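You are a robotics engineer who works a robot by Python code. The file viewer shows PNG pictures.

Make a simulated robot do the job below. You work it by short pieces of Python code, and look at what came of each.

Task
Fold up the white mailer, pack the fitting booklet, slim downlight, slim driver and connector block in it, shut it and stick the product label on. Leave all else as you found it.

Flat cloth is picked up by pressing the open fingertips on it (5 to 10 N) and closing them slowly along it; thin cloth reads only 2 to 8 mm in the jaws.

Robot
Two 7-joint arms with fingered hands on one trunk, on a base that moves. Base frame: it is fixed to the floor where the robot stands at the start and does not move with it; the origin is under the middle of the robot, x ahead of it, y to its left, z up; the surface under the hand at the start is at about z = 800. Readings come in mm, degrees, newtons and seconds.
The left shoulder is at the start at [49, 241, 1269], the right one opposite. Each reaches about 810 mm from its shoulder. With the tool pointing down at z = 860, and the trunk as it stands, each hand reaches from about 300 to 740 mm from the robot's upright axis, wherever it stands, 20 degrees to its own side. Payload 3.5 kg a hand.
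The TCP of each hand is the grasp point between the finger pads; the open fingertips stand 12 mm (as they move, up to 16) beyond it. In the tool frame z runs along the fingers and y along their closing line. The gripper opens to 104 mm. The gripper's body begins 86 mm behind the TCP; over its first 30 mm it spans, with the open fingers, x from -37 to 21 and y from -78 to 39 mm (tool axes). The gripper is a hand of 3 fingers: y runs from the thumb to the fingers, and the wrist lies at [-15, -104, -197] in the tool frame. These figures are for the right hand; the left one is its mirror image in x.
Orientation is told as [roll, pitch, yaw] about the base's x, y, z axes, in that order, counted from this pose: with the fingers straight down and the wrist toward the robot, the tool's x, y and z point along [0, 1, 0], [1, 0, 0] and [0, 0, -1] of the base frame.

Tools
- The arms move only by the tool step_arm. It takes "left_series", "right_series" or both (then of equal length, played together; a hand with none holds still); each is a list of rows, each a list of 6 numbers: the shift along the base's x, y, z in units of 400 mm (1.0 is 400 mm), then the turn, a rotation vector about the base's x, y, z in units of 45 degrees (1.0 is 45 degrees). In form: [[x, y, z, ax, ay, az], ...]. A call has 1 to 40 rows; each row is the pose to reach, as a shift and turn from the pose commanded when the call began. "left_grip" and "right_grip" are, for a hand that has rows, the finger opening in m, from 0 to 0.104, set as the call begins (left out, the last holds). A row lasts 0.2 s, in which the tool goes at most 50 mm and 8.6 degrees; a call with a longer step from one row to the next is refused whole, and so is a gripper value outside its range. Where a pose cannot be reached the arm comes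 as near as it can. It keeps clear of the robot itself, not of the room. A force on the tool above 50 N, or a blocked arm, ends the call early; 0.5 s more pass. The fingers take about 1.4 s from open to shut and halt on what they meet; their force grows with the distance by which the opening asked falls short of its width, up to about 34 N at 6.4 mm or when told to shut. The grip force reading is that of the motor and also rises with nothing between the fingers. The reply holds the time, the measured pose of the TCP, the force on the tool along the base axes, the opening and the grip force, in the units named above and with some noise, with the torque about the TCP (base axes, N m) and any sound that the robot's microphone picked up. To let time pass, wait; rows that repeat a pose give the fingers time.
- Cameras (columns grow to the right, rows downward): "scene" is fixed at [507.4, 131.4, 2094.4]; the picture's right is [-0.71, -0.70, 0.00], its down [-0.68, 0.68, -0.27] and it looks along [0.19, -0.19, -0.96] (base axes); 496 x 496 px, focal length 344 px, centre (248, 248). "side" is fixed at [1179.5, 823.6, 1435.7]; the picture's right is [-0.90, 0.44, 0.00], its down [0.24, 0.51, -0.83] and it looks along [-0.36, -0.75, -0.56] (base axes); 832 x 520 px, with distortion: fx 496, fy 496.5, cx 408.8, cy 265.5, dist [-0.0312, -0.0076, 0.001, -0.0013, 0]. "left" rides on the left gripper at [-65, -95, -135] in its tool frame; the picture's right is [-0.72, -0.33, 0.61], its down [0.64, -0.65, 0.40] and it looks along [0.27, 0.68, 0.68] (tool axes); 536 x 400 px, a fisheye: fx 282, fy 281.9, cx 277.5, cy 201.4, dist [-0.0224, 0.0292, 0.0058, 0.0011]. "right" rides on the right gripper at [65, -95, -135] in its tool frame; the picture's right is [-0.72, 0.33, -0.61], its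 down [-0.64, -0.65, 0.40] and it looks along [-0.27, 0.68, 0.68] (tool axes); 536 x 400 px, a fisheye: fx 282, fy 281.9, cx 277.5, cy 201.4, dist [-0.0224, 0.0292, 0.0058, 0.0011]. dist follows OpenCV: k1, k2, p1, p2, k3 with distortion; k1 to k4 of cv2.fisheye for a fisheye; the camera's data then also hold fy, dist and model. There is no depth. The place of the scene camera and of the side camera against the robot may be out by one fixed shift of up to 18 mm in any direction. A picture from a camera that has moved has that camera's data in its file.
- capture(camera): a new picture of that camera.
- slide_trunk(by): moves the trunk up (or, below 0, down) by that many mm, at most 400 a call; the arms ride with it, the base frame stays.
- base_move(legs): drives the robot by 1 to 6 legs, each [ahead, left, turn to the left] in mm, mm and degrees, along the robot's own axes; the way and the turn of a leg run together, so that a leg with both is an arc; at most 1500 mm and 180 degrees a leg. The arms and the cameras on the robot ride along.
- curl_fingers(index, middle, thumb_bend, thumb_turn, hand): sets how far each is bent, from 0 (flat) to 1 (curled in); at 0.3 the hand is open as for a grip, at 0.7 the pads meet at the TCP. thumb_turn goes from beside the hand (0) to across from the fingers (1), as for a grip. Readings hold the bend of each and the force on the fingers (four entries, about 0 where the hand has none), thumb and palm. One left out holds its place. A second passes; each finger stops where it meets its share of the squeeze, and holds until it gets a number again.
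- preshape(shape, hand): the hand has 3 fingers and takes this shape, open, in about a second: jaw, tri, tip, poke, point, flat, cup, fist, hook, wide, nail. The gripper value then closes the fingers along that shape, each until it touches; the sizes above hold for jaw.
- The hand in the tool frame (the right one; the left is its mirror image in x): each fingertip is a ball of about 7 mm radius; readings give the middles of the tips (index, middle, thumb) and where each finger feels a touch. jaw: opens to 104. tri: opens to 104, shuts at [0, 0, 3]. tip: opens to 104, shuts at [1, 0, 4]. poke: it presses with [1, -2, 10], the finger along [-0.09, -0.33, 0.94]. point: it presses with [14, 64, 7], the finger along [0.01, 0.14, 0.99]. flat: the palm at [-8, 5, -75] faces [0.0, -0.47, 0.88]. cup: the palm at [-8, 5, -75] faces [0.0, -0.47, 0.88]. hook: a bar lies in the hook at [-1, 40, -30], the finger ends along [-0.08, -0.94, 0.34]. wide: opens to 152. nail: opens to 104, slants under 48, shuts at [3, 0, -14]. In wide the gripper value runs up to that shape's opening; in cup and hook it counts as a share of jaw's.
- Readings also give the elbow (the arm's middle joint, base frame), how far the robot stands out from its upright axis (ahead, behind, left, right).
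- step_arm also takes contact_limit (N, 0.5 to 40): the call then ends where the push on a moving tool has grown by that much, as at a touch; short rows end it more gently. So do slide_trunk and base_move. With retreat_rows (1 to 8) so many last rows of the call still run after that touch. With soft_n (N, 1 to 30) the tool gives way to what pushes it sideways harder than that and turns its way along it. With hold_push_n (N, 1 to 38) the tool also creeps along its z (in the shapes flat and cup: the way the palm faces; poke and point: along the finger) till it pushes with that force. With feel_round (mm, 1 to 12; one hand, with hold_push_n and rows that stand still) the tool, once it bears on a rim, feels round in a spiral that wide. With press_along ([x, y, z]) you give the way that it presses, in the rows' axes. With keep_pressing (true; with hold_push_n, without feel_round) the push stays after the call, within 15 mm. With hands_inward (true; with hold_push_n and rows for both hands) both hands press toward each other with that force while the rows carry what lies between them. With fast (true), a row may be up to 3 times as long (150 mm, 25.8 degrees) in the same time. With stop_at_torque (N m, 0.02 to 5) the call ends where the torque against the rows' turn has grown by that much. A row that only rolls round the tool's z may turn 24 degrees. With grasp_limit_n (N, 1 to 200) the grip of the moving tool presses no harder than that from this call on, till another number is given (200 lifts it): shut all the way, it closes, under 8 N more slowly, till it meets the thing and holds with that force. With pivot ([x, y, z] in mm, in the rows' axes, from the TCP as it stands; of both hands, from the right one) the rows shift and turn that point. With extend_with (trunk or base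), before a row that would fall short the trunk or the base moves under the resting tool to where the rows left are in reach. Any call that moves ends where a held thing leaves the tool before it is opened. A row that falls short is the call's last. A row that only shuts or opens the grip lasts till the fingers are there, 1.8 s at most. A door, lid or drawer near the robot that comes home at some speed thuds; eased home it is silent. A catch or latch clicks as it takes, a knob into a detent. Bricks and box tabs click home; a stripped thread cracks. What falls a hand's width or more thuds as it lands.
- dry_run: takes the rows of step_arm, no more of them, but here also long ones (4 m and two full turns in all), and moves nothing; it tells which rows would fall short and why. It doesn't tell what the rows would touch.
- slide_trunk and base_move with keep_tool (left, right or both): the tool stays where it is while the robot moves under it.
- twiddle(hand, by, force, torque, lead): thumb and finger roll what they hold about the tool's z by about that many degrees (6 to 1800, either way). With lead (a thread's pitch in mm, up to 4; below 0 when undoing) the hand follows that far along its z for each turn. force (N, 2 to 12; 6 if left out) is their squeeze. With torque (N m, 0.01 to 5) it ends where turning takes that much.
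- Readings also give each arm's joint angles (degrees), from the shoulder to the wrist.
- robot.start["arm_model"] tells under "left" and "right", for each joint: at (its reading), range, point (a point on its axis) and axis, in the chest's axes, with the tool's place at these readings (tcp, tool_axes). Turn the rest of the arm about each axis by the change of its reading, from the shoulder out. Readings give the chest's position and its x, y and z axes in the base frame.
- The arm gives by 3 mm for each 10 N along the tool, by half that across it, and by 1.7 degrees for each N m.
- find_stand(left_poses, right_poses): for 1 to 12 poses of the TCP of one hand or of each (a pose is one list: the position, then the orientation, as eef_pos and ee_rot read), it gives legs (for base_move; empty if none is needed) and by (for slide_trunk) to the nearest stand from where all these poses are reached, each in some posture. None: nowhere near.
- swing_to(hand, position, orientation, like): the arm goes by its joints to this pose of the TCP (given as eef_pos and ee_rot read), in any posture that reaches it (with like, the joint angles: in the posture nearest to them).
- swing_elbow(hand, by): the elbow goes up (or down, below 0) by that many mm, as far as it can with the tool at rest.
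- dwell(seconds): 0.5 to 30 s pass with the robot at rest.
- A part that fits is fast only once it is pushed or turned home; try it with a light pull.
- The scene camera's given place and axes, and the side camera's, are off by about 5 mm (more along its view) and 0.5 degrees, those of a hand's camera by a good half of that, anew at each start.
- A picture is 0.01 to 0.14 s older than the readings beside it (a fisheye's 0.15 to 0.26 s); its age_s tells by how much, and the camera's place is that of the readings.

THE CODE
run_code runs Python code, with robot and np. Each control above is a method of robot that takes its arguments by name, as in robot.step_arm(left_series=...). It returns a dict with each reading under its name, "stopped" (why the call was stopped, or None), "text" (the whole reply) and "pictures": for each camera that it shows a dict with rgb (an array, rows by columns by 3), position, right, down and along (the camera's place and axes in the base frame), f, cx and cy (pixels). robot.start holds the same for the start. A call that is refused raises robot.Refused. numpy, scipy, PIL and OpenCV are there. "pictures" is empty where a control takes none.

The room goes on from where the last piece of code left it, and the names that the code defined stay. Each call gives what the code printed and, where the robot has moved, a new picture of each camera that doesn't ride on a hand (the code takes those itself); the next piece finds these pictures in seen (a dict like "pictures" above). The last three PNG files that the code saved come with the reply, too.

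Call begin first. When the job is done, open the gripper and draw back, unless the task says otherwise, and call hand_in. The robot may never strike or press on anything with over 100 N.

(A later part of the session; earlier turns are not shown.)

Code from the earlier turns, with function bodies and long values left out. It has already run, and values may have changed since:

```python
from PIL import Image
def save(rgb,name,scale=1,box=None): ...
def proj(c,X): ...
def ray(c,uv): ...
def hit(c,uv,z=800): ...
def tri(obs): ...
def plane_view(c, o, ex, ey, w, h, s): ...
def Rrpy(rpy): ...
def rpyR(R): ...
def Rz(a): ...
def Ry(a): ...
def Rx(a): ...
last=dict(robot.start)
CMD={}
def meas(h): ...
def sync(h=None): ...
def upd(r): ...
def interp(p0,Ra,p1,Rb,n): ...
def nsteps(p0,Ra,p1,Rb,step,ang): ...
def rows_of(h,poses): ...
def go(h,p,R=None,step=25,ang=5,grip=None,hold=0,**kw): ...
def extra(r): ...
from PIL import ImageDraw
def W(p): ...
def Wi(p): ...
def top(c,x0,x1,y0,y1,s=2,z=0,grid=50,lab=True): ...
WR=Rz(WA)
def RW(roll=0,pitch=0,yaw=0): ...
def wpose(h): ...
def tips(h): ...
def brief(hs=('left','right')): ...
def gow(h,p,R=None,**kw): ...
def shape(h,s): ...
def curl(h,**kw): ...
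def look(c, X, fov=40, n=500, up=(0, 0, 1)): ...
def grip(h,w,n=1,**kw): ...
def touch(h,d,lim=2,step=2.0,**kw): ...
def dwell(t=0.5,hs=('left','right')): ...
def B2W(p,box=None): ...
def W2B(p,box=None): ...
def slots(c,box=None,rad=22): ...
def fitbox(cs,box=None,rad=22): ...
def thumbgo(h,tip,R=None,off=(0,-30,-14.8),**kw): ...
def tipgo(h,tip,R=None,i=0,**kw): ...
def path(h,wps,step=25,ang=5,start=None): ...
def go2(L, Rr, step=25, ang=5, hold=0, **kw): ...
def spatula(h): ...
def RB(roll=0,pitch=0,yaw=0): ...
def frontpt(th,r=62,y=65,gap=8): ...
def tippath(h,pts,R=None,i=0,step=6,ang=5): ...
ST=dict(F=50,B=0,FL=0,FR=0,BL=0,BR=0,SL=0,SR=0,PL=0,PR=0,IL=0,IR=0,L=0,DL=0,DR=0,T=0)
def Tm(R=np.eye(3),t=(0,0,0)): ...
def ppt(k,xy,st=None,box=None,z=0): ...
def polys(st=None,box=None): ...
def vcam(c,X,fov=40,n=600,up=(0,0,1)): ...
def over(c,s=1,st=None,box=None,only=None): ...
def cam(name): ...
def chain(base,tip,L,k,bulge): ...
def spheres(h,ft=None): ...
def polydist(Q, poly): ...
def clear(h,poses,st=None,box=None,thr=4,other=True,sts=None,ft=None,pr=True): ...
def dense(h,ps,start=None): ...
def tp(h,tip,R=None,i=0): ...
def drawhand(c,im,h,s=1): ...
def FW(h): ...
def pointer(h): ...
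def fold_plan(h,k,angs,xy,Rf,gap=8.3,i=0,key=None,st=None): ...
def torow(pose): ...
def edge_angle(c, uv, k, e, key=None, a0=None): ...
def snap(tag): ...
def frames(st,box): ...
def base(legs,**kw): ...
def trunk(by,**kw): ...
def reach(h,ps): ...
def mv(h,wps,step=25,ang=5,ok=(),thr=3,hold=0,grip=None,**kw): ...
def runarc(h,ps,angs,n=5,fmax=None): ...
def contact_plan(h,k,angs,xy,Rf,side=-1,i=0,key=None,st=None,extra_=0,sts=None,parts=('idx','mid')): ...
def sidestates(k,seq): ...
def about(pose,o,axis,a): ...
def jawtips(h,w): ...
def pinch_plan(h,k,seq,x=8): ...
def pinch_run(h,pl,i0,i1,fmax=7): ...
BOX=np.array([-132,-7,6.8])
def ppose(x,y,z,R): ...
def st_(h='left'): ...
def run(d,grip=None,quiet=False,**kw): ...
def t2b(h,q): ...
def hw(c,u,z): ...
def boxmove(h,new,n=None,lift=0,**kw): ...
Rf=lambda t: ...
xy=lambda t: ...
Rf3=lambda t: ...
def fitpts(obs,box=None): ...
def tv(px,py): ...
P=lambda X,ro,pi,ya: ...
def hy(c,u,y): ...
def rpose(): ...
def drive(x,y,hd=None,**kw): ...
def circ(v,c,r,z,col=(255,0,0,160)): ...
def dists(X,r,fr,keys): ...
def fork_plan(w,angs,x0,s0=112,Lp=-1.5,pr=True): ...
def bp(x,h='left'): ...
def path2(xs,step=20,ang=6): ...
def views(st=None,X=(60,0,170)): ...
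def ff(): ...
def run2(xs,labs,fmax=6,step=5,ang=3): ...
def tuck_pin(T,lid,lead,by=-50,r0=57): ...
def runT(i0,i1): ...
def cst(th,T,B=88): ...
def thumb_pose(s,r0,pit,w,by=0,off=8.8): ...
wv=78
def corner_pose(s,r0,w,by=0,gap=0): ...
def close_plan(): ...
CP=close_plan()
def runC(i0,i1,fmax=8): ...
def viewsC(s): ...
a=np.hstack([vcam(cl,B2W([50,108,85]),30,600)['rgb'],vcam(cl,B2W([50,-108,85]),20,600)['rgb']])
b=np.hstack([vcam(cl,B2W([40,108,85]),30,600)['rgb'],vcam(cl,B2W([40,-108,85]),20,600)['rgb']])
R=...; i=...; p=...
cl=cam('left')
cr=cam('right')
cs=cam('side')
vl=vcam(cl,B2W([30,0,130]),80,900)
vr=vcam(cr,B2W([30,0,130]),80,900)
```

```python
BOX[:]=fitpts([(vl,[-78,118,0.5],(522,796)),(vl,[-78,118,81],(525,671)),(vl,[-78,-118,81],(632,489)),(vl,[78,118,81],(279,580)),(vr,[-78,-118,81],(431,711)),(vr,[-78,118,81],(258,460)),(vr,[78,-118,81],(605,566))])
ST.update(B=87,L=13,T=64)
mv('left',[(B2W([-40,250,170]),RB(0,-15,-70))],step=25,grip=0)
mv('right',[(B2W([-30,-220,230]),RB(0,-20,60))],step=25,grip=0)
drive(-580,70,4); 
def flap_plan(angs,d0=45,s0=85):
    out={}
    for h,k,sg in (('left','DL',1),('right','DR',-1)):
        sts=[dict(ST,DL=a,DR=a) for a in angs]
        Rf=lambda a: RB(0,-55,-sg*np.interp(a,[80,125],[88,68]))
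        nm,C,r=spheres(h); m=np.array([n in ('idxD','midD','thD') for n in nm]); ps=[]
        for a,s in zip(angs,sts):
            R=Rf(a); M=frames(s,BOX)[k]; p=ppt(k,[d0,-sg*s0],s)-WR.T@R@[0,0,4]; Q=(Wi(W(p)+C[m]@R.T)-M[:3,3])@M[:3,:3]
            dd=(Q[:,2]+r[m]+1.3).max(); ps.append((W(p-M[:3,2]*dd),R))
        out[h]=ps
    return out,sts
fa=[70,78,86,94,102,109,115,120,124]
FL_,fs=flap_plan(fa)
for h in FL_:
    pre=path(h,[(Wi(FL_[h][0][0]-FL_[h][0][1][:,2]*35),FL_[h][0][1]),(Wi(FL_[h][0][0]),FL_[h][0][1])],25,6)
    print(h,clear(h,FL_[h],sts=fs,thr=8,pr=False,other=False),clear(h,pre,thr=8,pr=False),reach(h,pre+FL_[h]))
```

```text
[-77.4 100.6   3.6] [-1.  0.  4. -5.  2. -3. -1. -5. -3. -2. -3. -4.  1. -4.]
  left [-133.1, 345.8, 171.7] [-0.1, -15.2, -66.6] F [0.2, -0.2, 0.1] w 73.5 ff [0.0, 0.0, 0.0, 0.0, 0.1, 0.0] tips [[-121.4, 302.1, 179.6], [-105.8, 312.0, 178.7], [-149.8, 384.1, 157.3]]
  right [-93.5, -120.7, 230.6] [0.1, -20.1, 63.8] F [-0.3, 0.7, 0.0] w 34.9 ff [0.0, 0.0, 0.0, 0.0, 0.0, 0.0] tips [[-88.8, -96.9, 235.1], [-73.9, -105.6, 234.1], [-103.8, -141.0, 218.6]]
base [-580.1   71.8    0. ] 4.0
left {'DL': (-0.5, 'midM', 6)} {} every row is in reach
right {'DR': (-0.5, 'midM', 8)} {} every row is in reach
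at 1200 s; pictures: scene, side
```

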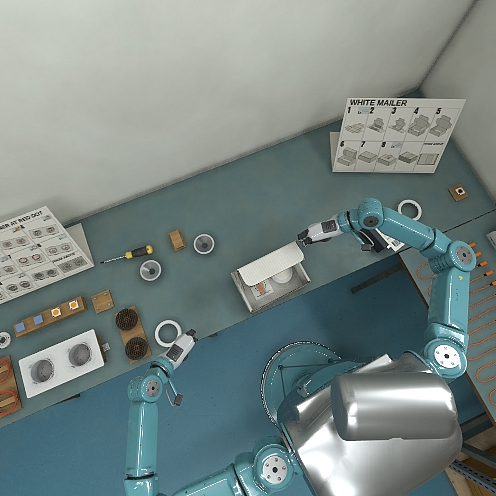

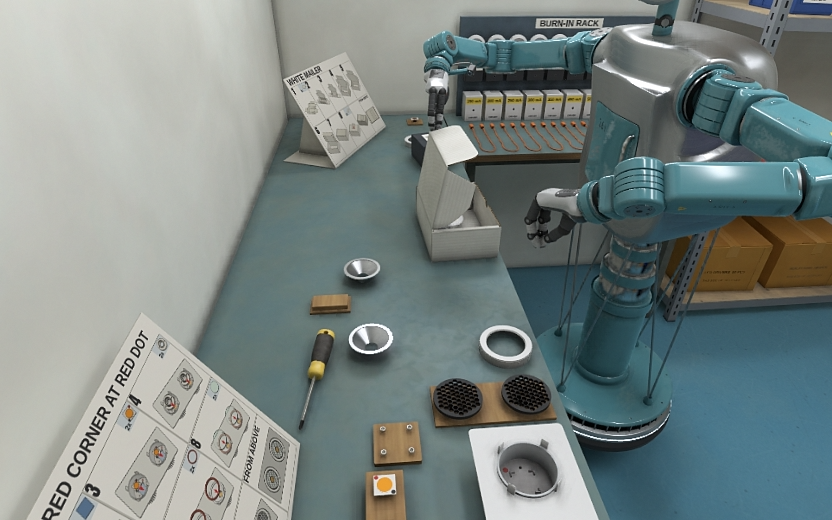

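```python
print(last['left_fingertips'],last['right_fingertips'])
def flap_plan(angs,d0=45,s0=85):
    out={}
    for h,k,sg in (('left','DL',1),('right','DR',-1)):
        sts=[dict(ST,DL=a,DR=a) for a in angs]
        Rf=lambda a: RB(0,-66,-sg*np.interp(a,[80,125],[88,68]))
        nm,C,r=spheres(h); m=np.array([n in ('idxD','midD','thD') for n in nm]); ps=[]
        for a,s in zip(angs,sts):
            R=Rf(a); M=frames(s,BOX)[k]; p=ppt(k,[d0,-sg*s0],s)-WR.T@R@[0,0,4]; Q=(Wi(W(p)+C[m]@R.T)-M[:3,3])@M[:3,:3]
            dd=(Q[:,2]+r[m]+1.3).max(); ps.append((W(p-M[:3,2]*dd),R))
        out[h]=ps
    return out,sts
FL_,fs=flap_plan(fa); pre={}
for h in FL_:
    p,R=FL_[h][0]; pre[h]=path(h,[(Wi(p-R[:,2]*35),R),(Wi(p),R)],25,6)
    c=clear(h,dense(h,pre[h]),thr=8,pr=False); t=reach(h,pre[h]+FL_[h]); print(h,clear(h,FL_[h],sts=fs,thr=8,pr=False,other=False),c,t); assert not c and t.startswith('every')
run(pre,quiet=True)
def flap_go(i):
    n=max(nsteps(*CMD[h],*FL_[h][i],6,4) for h in FL_); run({h:interp(*CMD[h],*FL_[h][i],n) for h in FL_},quiet=True); print(fa[i],ff())
for i in range(1,len(fa)):
    flap_go(i)
    if max(last['left_finger forces']+last['right_finger forces'])>5: break
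def fviews(s):
    cc=cam('scene'); cl=cam('left'); cr=cam('right')
    return np.hstack([over(vcam(cl,B2W([30,70,140]),70,600),st=s,only=['L','DL','DR','SL']),over(vcam(cr,B2W([30,-70,140]),70,600),st=s,only=['L','DL','DR','SR']),over(vcam(cam('side'),B2W([30,60,150]),20,600),st=s,only=['L','DL','SL'])])
a=fviews(fs[i])
for i in (6,4,3,2,1): flap_go(i)
save(np.vstack([a,fviews(dict(ST,DL=90,DR=90))]),'a.png')
```

```text
[[-5.8, 2.7, 4.6], [10.4, 0.3, 3.2], [0.9, -2.9, 2.4]] [[6.5, 2.2, 3.8], [-9.5, 0.8, 3.1], [-0.2, -3.0, 1.7]]
left {'DL': (-0.0, 'idxD', 6)} {} every row is in reach
right {'DR': (-0.0, 'midD', 8)} {} every row is in reach
78 l[0.1, 0.0, 0.1] r[0.0, 0.0, 0.0]
86 l[0.0, 0.0, 0.1] r[0.1, 0.0, 0.0]
94 l[0.1, 0.0, 0.0] r[0.1, 0.1, 0.0]
102 l[0.0, 0.0, 0.0] r[0.1, 0.1, 0.1]
109 l[0.0, 0.1, 0.0] r[0.1, 0.0, 0.0]
115 l[0.1, 0.1, 0.0] r[0.1, 0.1, 0.0]
120 l[0.0, 0.1, 0.0] r[0.0, 0.0, 0.0]
124 l[0.1, 0.1, 0.1] r[0.0, 0.0, 0.0]
115 l[0.1, 0.0, 0.0] r[0.0, 0.0, 0.1]
102 l[0.1, 0.0, 0.0] r[0.0, 0.0, 0.0]
94 l[0.0, 0.0, 0.1] r[0.1, 0.0, 0.0]
86 l[0.1, 0.0, 0.0] r[0.1, 0.0, 0.0]
78 l[0.0, 0.0, 0.0] r[0.1, 0.0, 0.0]
at 1214 s; pictures: scene, side, a.png
```

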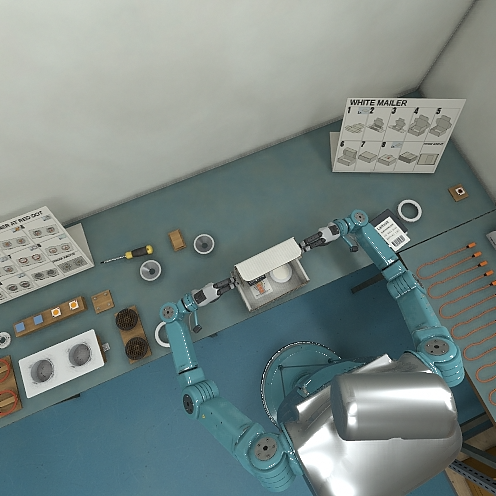

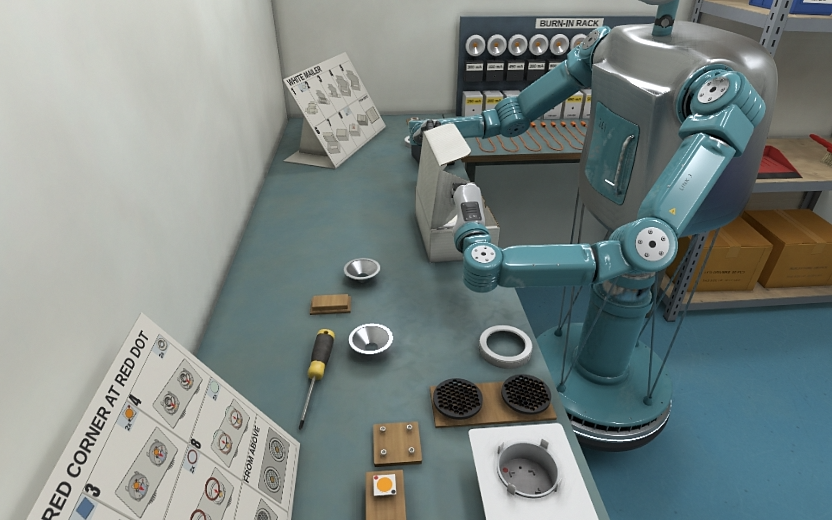

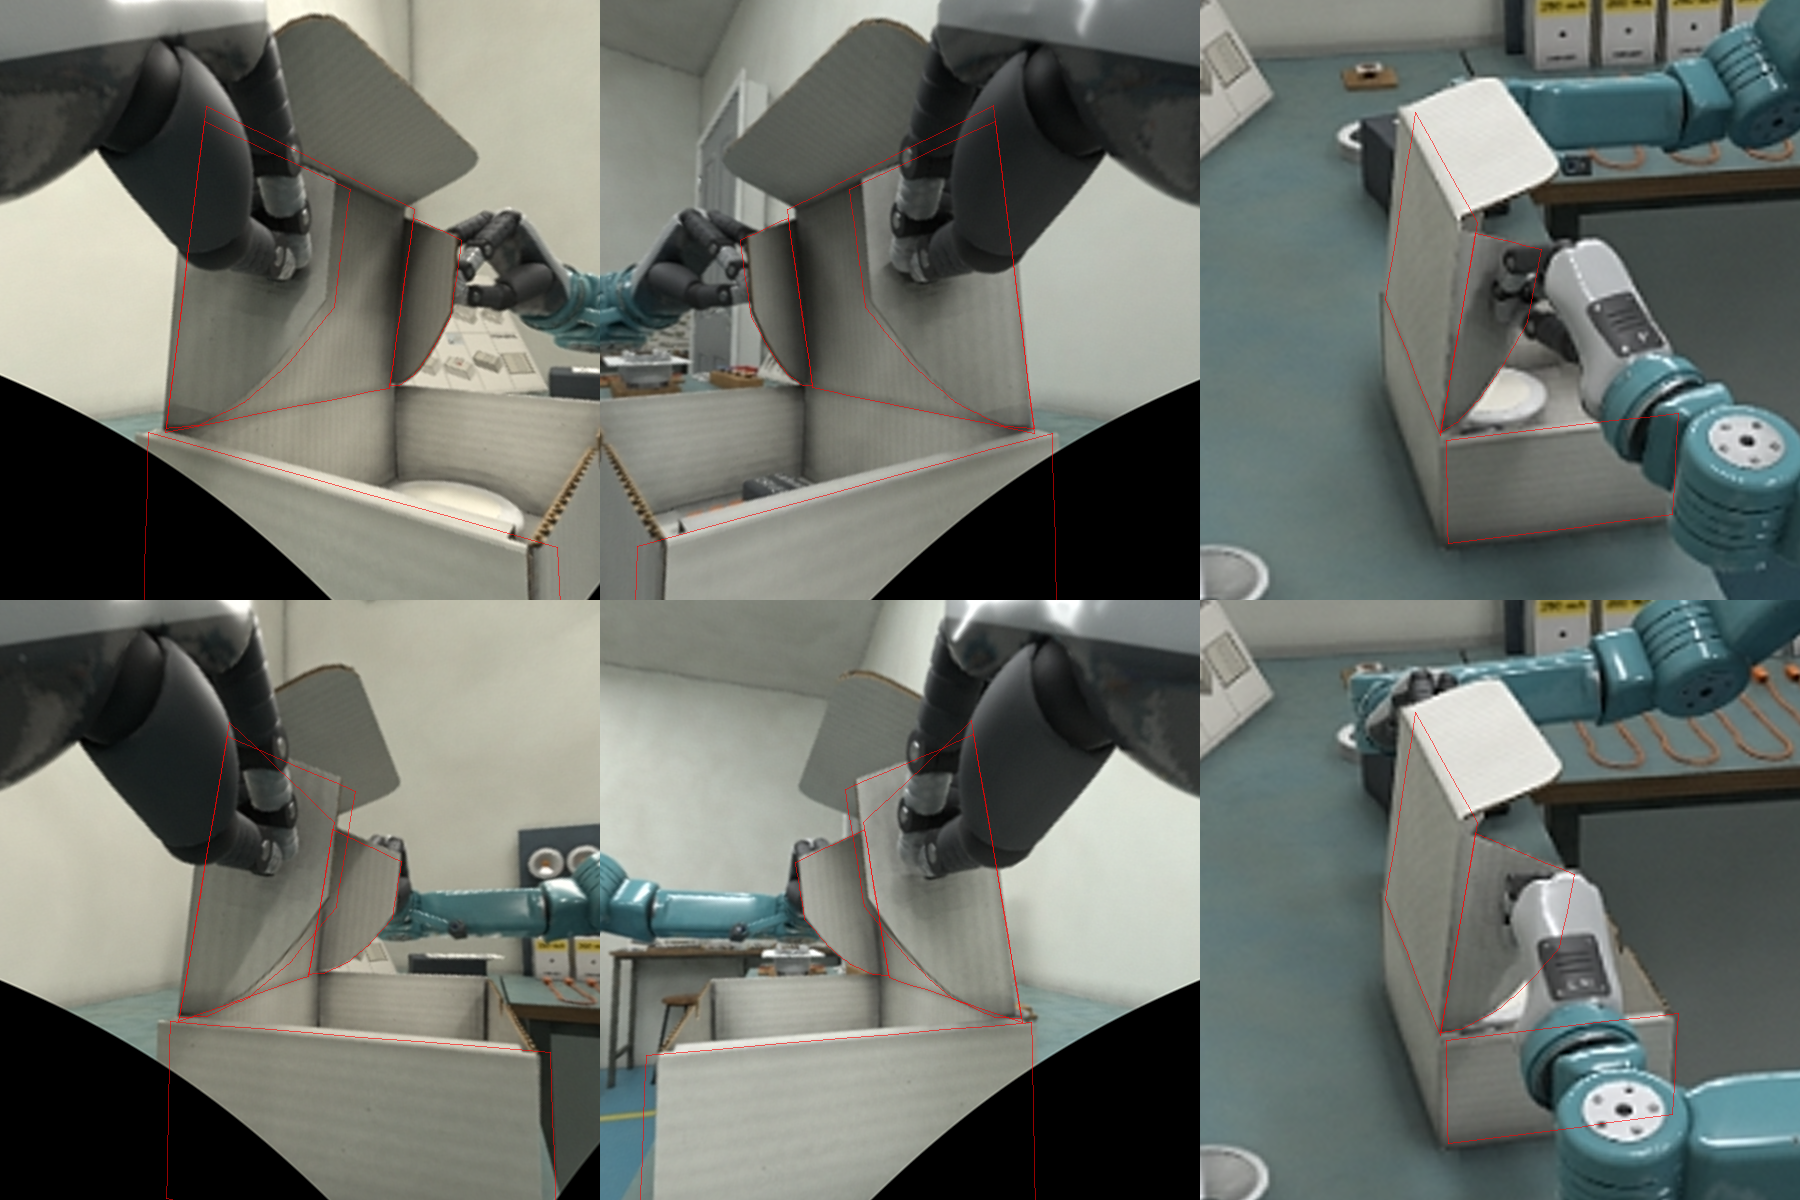

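```python
run({h:interp(*CMD[h],CMD[h][0]-CMD[h][1][:,2]*50,CMD[h][1],4) for h in FL_},quiet=True)
d=path2([[-20,200,160,0,-40,-45],[-50,173,140,0,-20,0]],22,6)
for h in d: c=clear(h,dense(h,d[h]),thr=8,pr=False); t=reach(h,d[h]); print(c,t); assert not c and t.startswith('every')
run({h:d[h]+[d[h][-1]]*2 for h in d},quiet=True)
BOX[0]+=3; ST.update(L=10,DL=90,DR=90)
cl=cam('left'); cr=cam('right'); print(W2B(Wi(cl['position'])).round(),W2B(Wi(cr['position'])).round())
vl=vcam(cl,B2W([10,100,130]),55,900); vr=vcam(cr,B2W([10,-100,130]),55,900)
save(np.hstack([over(vl,only=['L','T','F','DL','PL']),over(vr,only=['L','T','F','DR','PR'])]),'a.png')
```

```text
{} every row is in reach
{} right hand would fall short: row 17, 18, 19 (row 17: joint 4 at its end (1 is at the shoulder); short by 7.0 mm and 6.0 degrees; the last pose is in reach with the trunk moved by 50.0 mm; with extend_with the robot looks for a place from which the rows are in reach)
Traceback (most recent call last):
  File "code168", line 3, in <module>
    for h in d: c=clear(h,dense(h,d[h]),thr=8,pr=False); t=reach(h,d[h]); print(c,t); assert not c and t.startswith('every')
                                                                                             ^^^^^^^^^^^^^^^^^^^^^^^^^^^^^^^
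AssertionError
at 1215 s; pictures: scene, side
```

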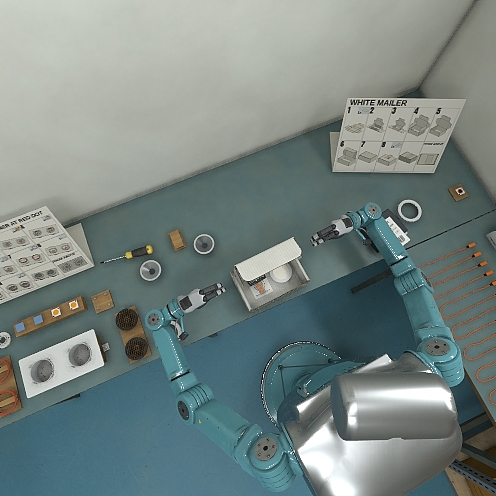

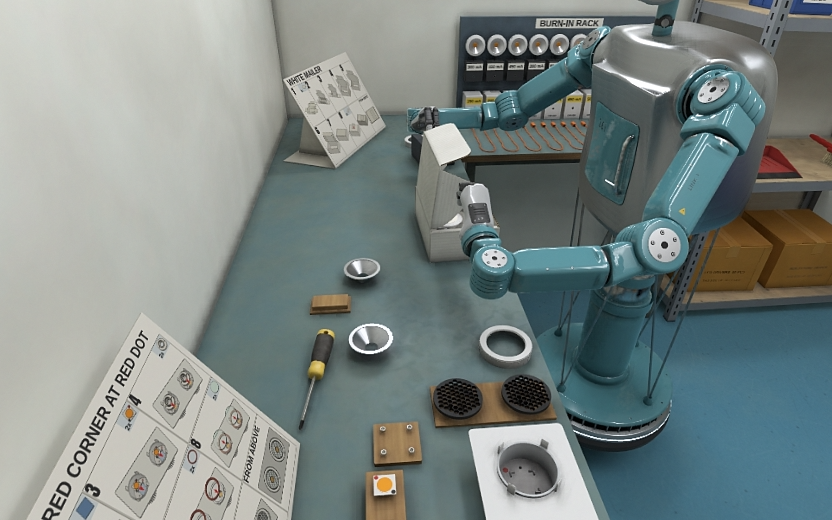

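```python
d=path2([[0,200,160,0,-40,-45],[-10,173,125,0,-10,0]],22,6)
for h in d: c=clear(h,dense(h,d[h]),thr=8,pr=False); t=reach(h,d[h]); print(c,t); assert not c and t.startswith('every')
run({h:d[h]+[d[h][-1]]*2 for h in d},quiet=True)
BOX[0]+=3; ST.update(L=10,DL=90,DR=90)
cl=cam('left'); cr=cam('right'); print(W2B(Wi(cl['position'])).round(),W2B(Wi(cr['position'])).round())
vl=vcam(cl,B2W([10,100,130]),65,900); vr=vcam(cr,B2W([10,-100,130]),65,900)
save(np.hstack([over(vl,only=['L','T','F','DL','PL']),over(vr,only=['L','T','F','DR','PR'])]),'a.png')
```

```text
{} every row is in reach
{} every row is in reach
[-130.  110.  241.] [-129. -109.  241.]
at 1219 s; pictures: scene, side, a.png
```

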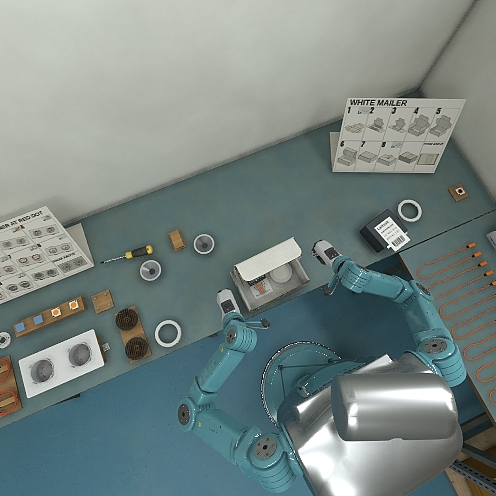

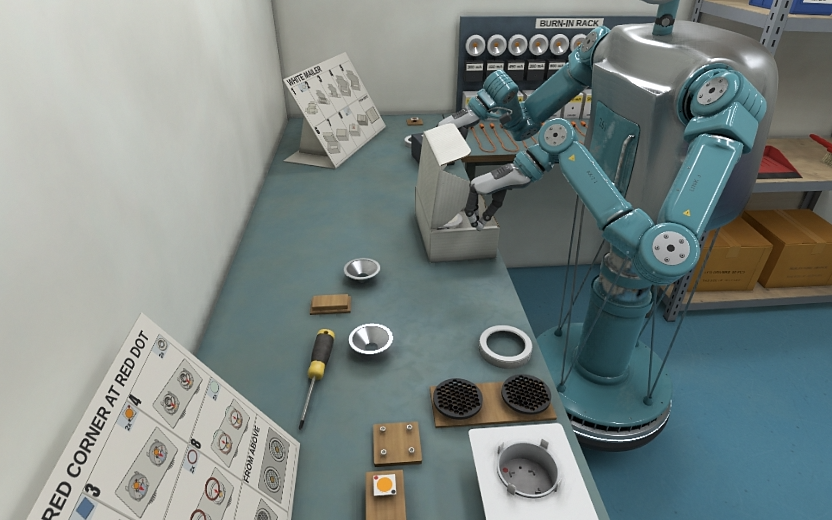

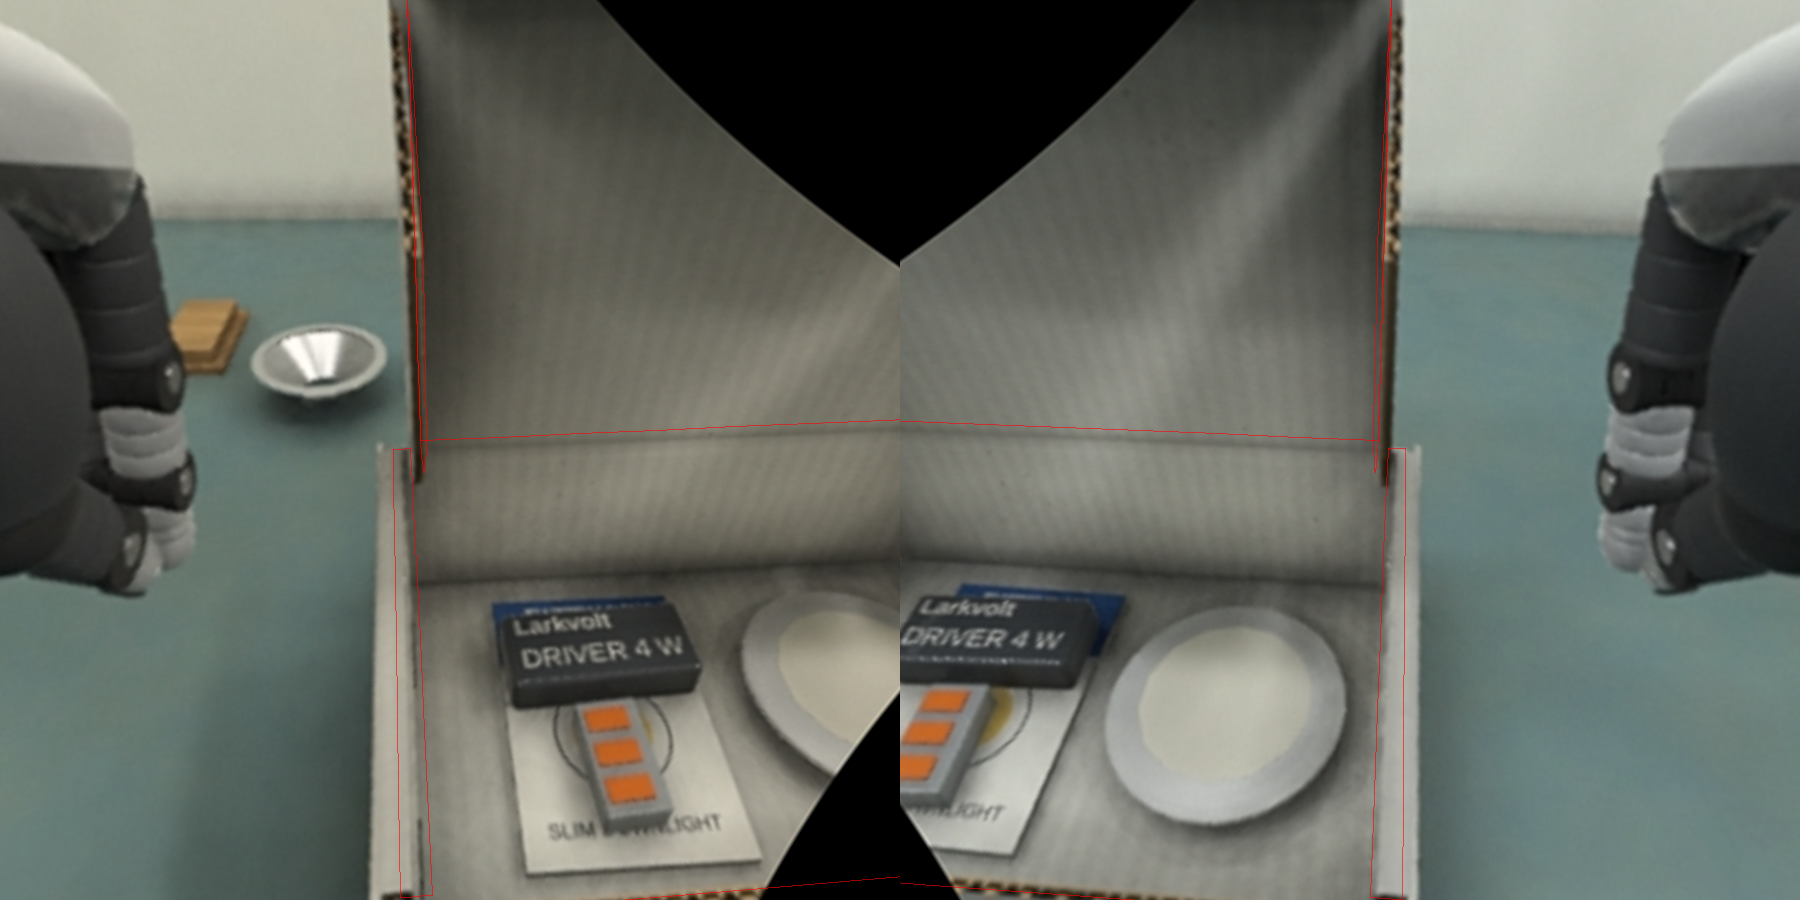

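```python
ims=[]
for c,sg in ((cl,1),(cr,-1)):
    v=vcam(c,B2W([10,108*sg,135]),60,1500)
    I=Image.fromarray(v['rgb'].astype(np.uint8)); dr=ImageDraw.Draw(I,'RGBA')
    for y,col in ((107,(255,0,0,120)),(111,(0,0,255,120))):
        U=proj(v,W(np.array([B2W([70,y*sg,215]),B2W([0,y*sg,190]),B2W([3,y*sg,138]),B2W([50,y*sg,88])]))); 
        for u in U: dr.line([(u[0],u[1]-12),(u[0],u[1]+12)],fill=col)
        U=proj(v,W(np.array([B2W([x,y*sg,82]) for x in (60,30,0,-30)])))
        for u in U: dr.line([(u[0],u[1]-12),(u[0],u[1]+12)],fill=col)
    ims.append(np.array(I.crop((650,0,850,1500)).resize((800,1000))))
save(np.hstack(ims),'a.png')
```

```text
at 1219 s; pictures: a.png
```

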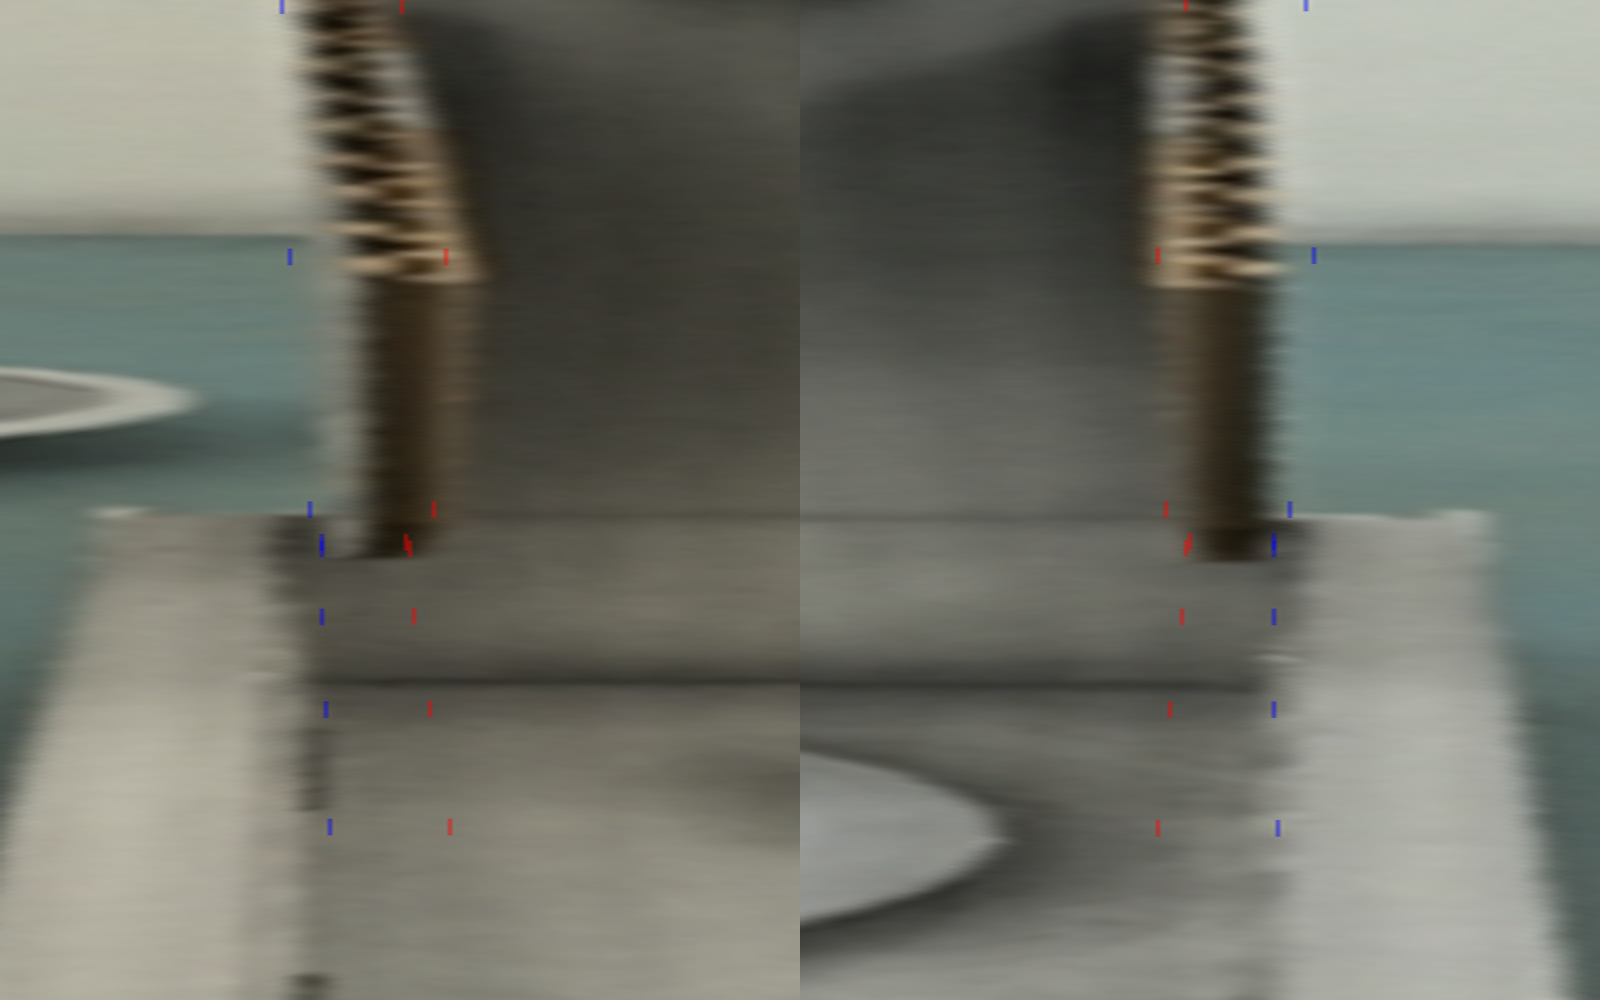

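```python
oldF=FL_
fa=[80,94,106,116,122,126]; FL_,fs=flap_plan(fa); pre={}
for h in FL_: print(h,W2B(Wi(oldF[h][-1][0])).round(1),W2B(Wi(FL_[h][-1][0])).round(1))
for h in FL_:
    sg=1 if h=='left' else -1
    p,R=FL_[h][0]; pre[h]=path(h,[(B2W([0,200*sg,160]),RB(0,-40,-45*sg)),(Wi(p-R[:,2]*35),R),(Wi(p),R)],25,6)
    c=clear(h,dense(h,pre[h]),thr=6,pr=False); t=reach(h,pre[h]+FL_[h]); print(h,c,t); assert not c and t.startswith('every')
run(pre,quiet=True)
for i in (1,2,3,4,5): flap_go(i)
upd(robot.dwell(seconds=0.5))
for i in (3,1,0): flap_go(i)
run({h:interp(*CMD[h],CMD[h][0]-CMD[h][1][:,2]*50,CMD[h][1],4) for h in FL_},quiet=True)
d=path2([[0,200,160,0,-40,-45],[-10,173,125,0,-10,0]],22,6)
run({h:d[h]+[d[h][-1]]*2 for h in d},quiet=True)
cl=cam('left'); cr=cam('right')
vl=vcam(cl,B2W([10,100,130]),65,900); vr=vcam(cr,B2W([10,-100,130]),65,900)
save(np.hstack([over(vl,only=['L','T','F','DL','PL']),over(vr,only=['L','T','F','DR','PR'])]),'a.png')
```

```text
left [ 19.5  92.6 156.8] [ 26.9  91.2 159.7]
right [ 19.5 -92.3 156.8] [ 27.  -91.2 159.7]
left {} every row is in reach
right {} every row is in reach
94 l[0.0, 0.1, 0.0] r[0.0, 0.0, 0.0]
106 l[0.1, 0.1, 0.1] r[0.0, 0.1, 0.1]
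116 l[0.0, 0.0, 0.0] r[0.0, 0.0, 0.0]
122 l[0.0, 0.1, 0.0] r[0.0, 0.1, 0.0]
126 l[0.1, 0.0, 0.0] r[0.0, 0.0, 0.0]
116 l[0.0, 0.0, 0.0] r[0.0, 0.0, 0.0]
94 l[0.0, 0.1, 0.1] r[0.1, 0.0, 0.0]
80 l[0.0, 0.1, 0.0] r[0.1, 0.1, 0.1]
at 1238 s; pictures: scene, side, a.png
```

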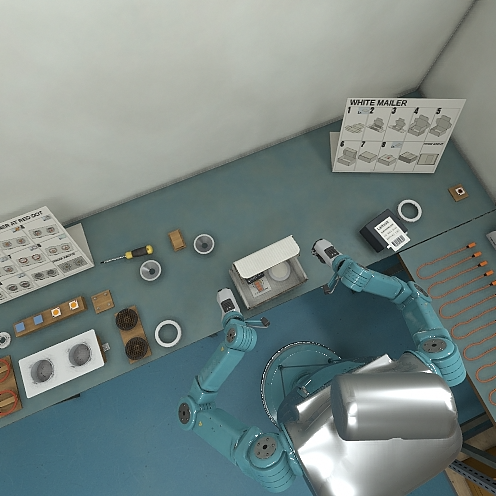

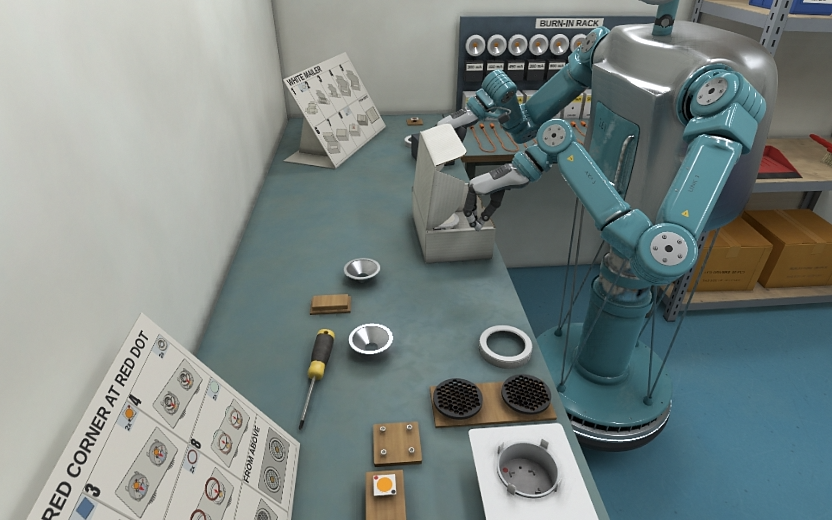

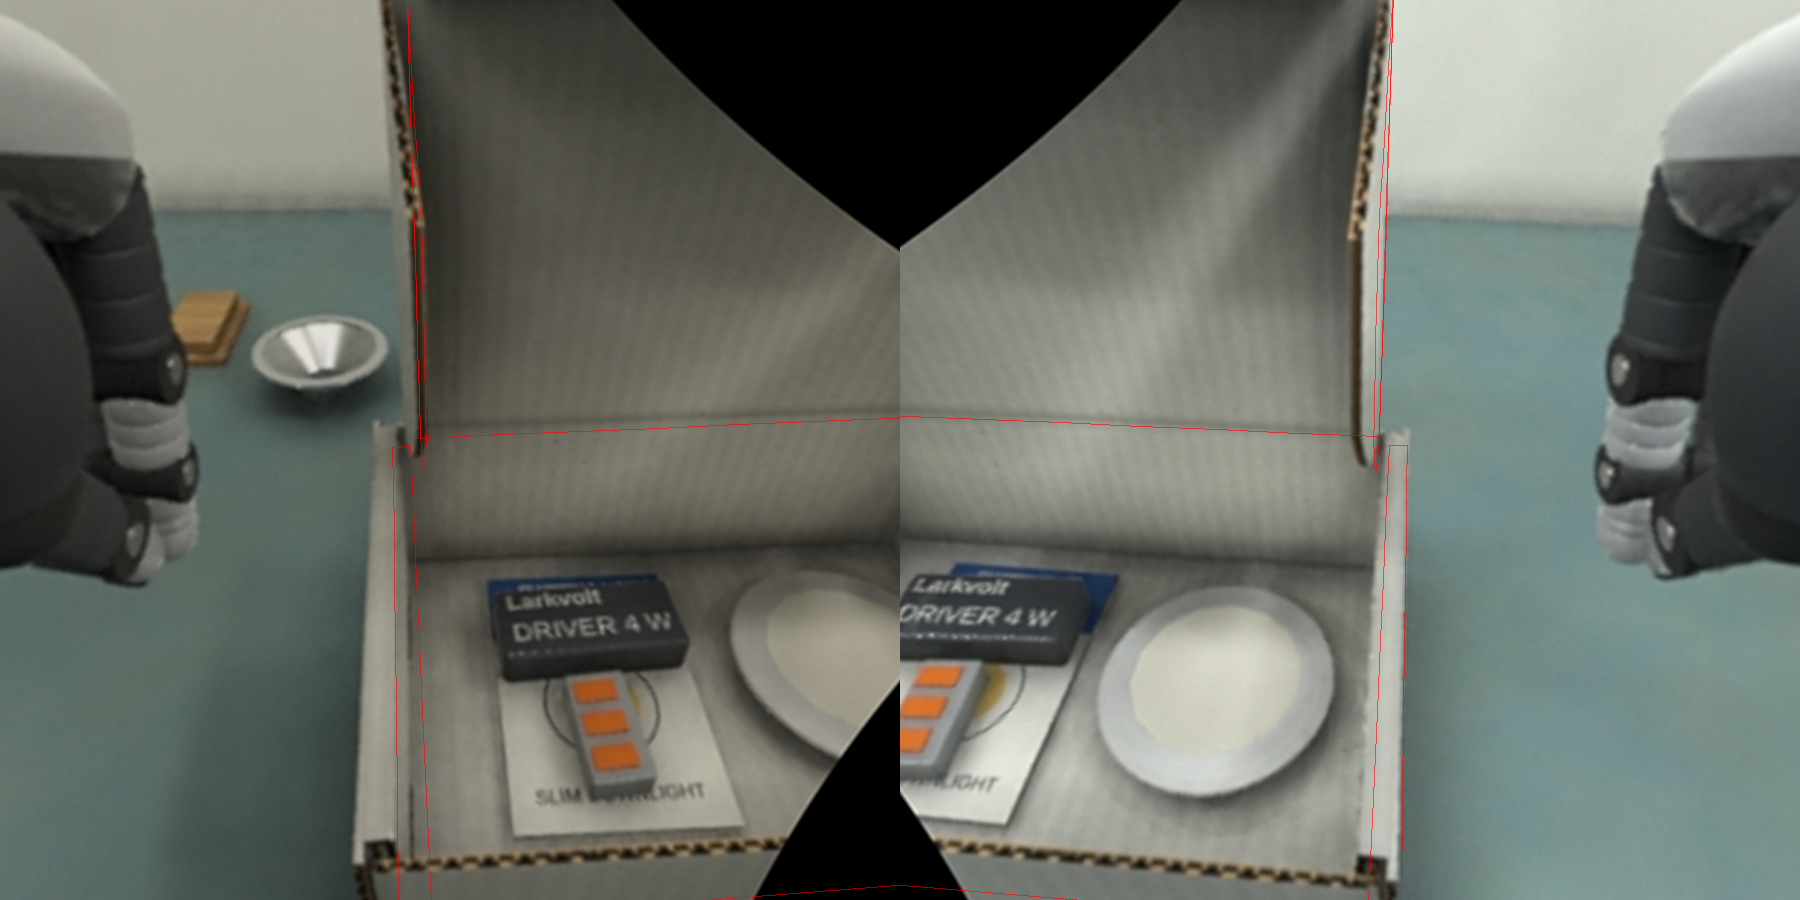

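```python
import inspect, linecache
cs=cam('side'); cl=cam('left'); cr=cam('right'); cc=cam('scene')
b2=(-65,103,3.6)
save(np.hstack([np.array(Image.fromarray(cc['rgb']).resize((780,780))),np.array(Image.fromarray(cs['rgb']).resize((1248,780)))]),'a.png')
vs=vcam(cs,B2W([0,0,80],b2),26,800); vc=vcam(cc,B2W([0,0,80],b2),20,800,(1,0,0))
save(np.hstack([over(vs,box=b2),over(vc,box=b2)]),'b.png')
vl=vcam(cl,B2W([10,60,90],b2),90,800); vr=vcam(cr,B2W([10,-60,90],b2),90,800)
save(np.hstack([over(vl,box=b2),over(vr,box=b2)]),'c.png')
print(FW('left'),FW('right'),rpose())
```

```text
[-0.1  0.3 -0.5] [0.2 0.4 0.2] [-580.21317078   71.74533001    4.        ]
at 1238 s; pictures: b.png, c.png
```

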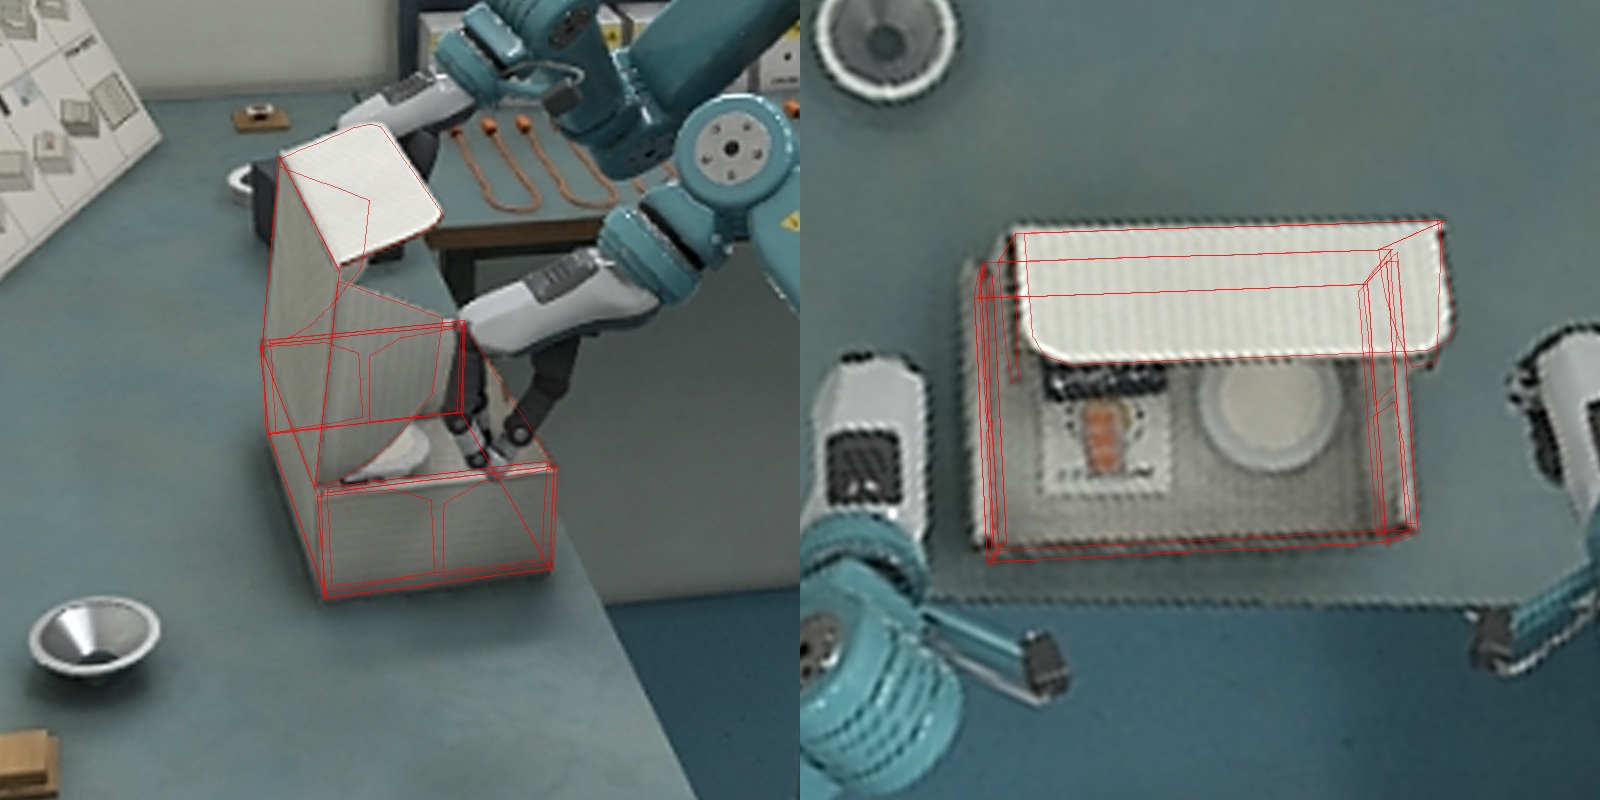

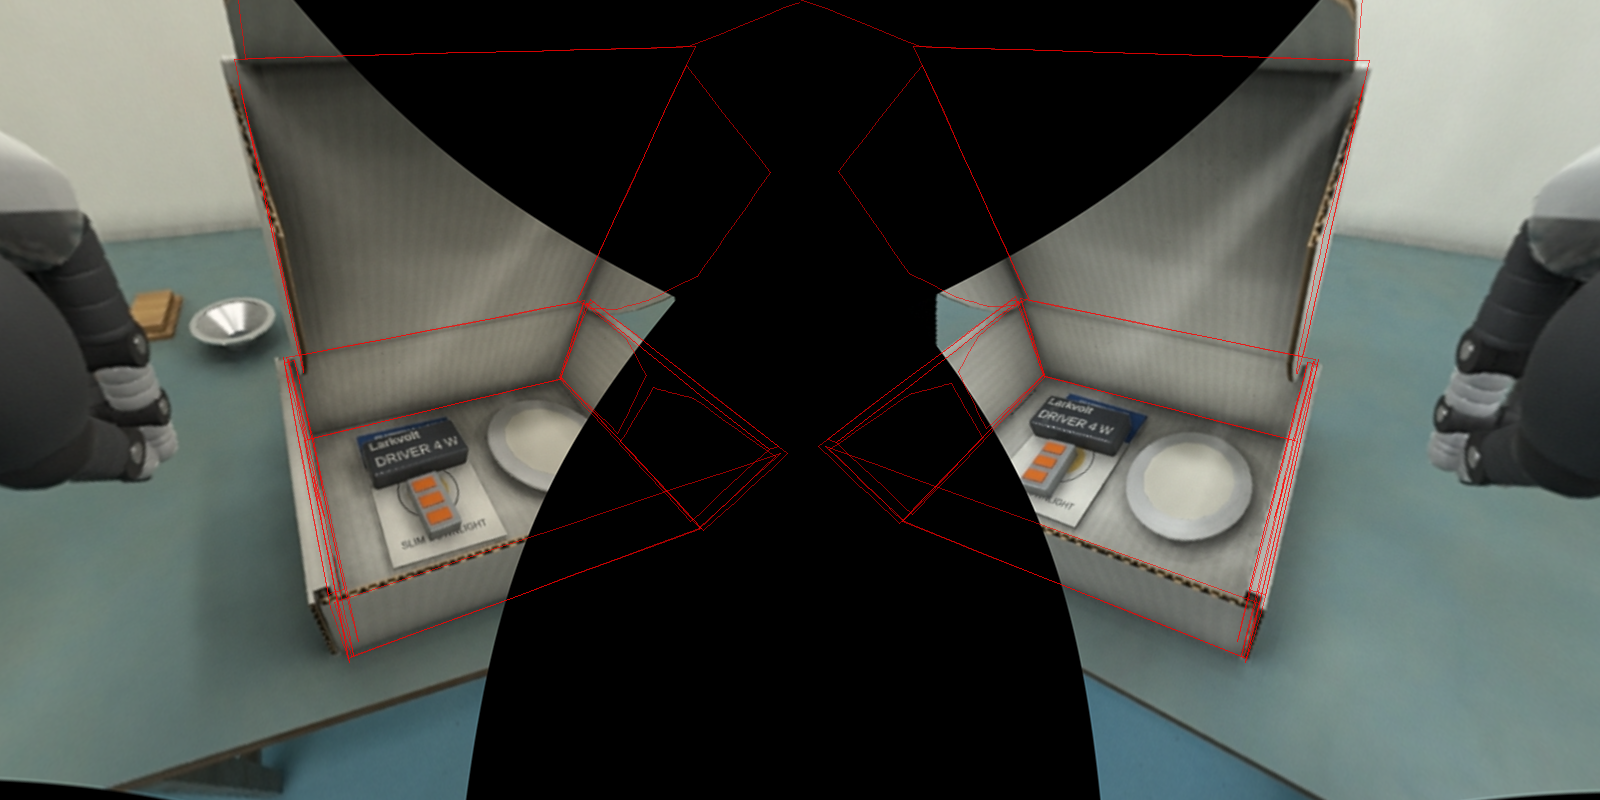

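```python
BOX=np.array([-65.,104.5,3.6])
ks=sorted([k for k in linecache.cache if k.startswith('code')],key=lambda k:int(k[4:]) if k[4:].isdigit() else -1)
print(ks[-5:])
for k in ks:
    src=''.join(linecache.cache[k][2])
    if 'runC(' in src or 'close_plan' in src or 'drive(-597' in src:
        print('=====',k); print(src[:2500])
```

```text
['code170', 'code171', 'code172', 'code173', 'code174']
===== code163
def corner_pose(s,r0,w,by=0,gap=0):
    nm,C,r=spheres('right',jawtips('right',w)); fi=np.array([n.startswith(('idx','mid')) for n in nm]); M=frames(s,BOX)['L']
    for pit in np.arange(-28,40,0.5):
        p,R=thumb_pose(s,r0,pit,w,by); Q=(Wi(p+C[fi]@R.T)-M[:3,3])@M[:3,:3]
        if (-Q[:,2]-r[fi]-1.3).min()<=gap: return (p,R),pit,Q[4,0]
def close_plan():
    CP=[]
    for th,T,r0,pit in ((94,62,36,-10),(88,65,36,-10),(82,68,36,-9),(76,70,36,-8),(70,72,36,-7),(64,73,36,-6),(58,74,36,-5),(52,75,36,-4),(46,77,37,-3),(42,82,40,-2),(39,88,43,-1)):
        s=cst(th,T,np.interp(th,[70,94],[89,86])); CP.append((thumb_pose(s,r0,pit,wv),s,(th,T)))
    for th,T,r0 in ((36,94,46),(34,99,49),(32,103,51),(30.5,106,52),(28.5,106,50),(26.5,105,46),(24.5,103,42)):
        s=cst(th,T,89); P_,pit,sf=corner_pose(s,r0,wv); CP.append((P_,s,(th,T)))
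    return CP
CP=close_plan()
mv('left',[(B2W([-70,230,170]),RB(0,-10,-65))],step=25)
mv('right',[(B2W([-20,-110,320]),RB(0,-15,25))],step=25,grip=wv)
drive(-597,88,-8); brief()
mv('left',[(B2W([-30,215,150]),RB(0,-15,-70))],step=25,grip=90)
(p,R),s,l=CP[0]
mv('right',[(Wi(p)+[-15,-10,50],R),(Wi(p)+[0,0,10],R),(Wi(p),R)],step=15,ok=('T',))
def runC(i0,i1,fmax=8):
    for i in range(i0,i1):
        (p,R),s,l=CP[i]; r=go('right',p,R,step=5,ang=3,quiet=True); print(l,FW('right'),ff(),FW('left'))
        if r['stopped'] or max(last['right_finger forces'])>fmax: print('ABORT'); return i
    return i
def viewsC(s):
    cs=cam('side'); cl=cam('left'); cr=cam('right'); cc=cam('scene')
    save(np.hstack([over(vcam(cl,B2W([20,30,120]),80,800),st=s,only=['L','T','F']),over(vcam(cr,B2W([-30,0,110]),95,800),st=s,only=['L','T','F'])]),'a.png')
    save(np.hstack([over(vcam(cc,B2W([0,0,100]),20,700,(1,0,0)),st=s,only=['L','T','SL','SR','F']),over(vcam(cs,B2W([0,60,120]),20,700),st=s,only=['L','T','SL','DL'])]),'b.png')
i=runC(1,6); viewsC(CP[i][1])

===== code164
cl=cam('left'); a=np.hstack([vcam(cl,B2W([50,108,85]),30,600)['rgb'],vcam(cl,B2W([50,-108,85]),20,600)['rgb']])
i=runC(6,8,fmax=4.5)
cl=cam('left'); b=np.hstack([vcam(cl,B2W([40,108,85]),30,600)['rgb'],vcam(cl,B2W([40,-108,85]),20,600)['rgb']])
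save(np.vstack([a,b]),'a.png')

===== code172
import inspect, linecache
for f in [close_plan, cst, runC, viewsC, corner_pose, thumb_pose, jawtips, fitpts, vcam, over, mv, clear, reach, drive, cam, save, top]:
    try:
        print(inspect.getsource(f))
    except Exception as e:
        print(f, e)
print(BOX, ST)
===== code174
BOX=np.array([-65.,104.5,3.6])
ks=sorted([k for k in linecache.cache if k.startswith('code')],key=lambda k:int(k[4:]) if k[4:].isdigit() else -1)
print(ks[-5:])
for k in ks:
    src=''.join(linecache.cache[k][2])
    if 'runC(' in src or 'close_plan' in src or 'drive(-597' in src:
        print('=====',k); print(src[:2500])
at 1238 s; pictures: none, as the robot has not moved
```

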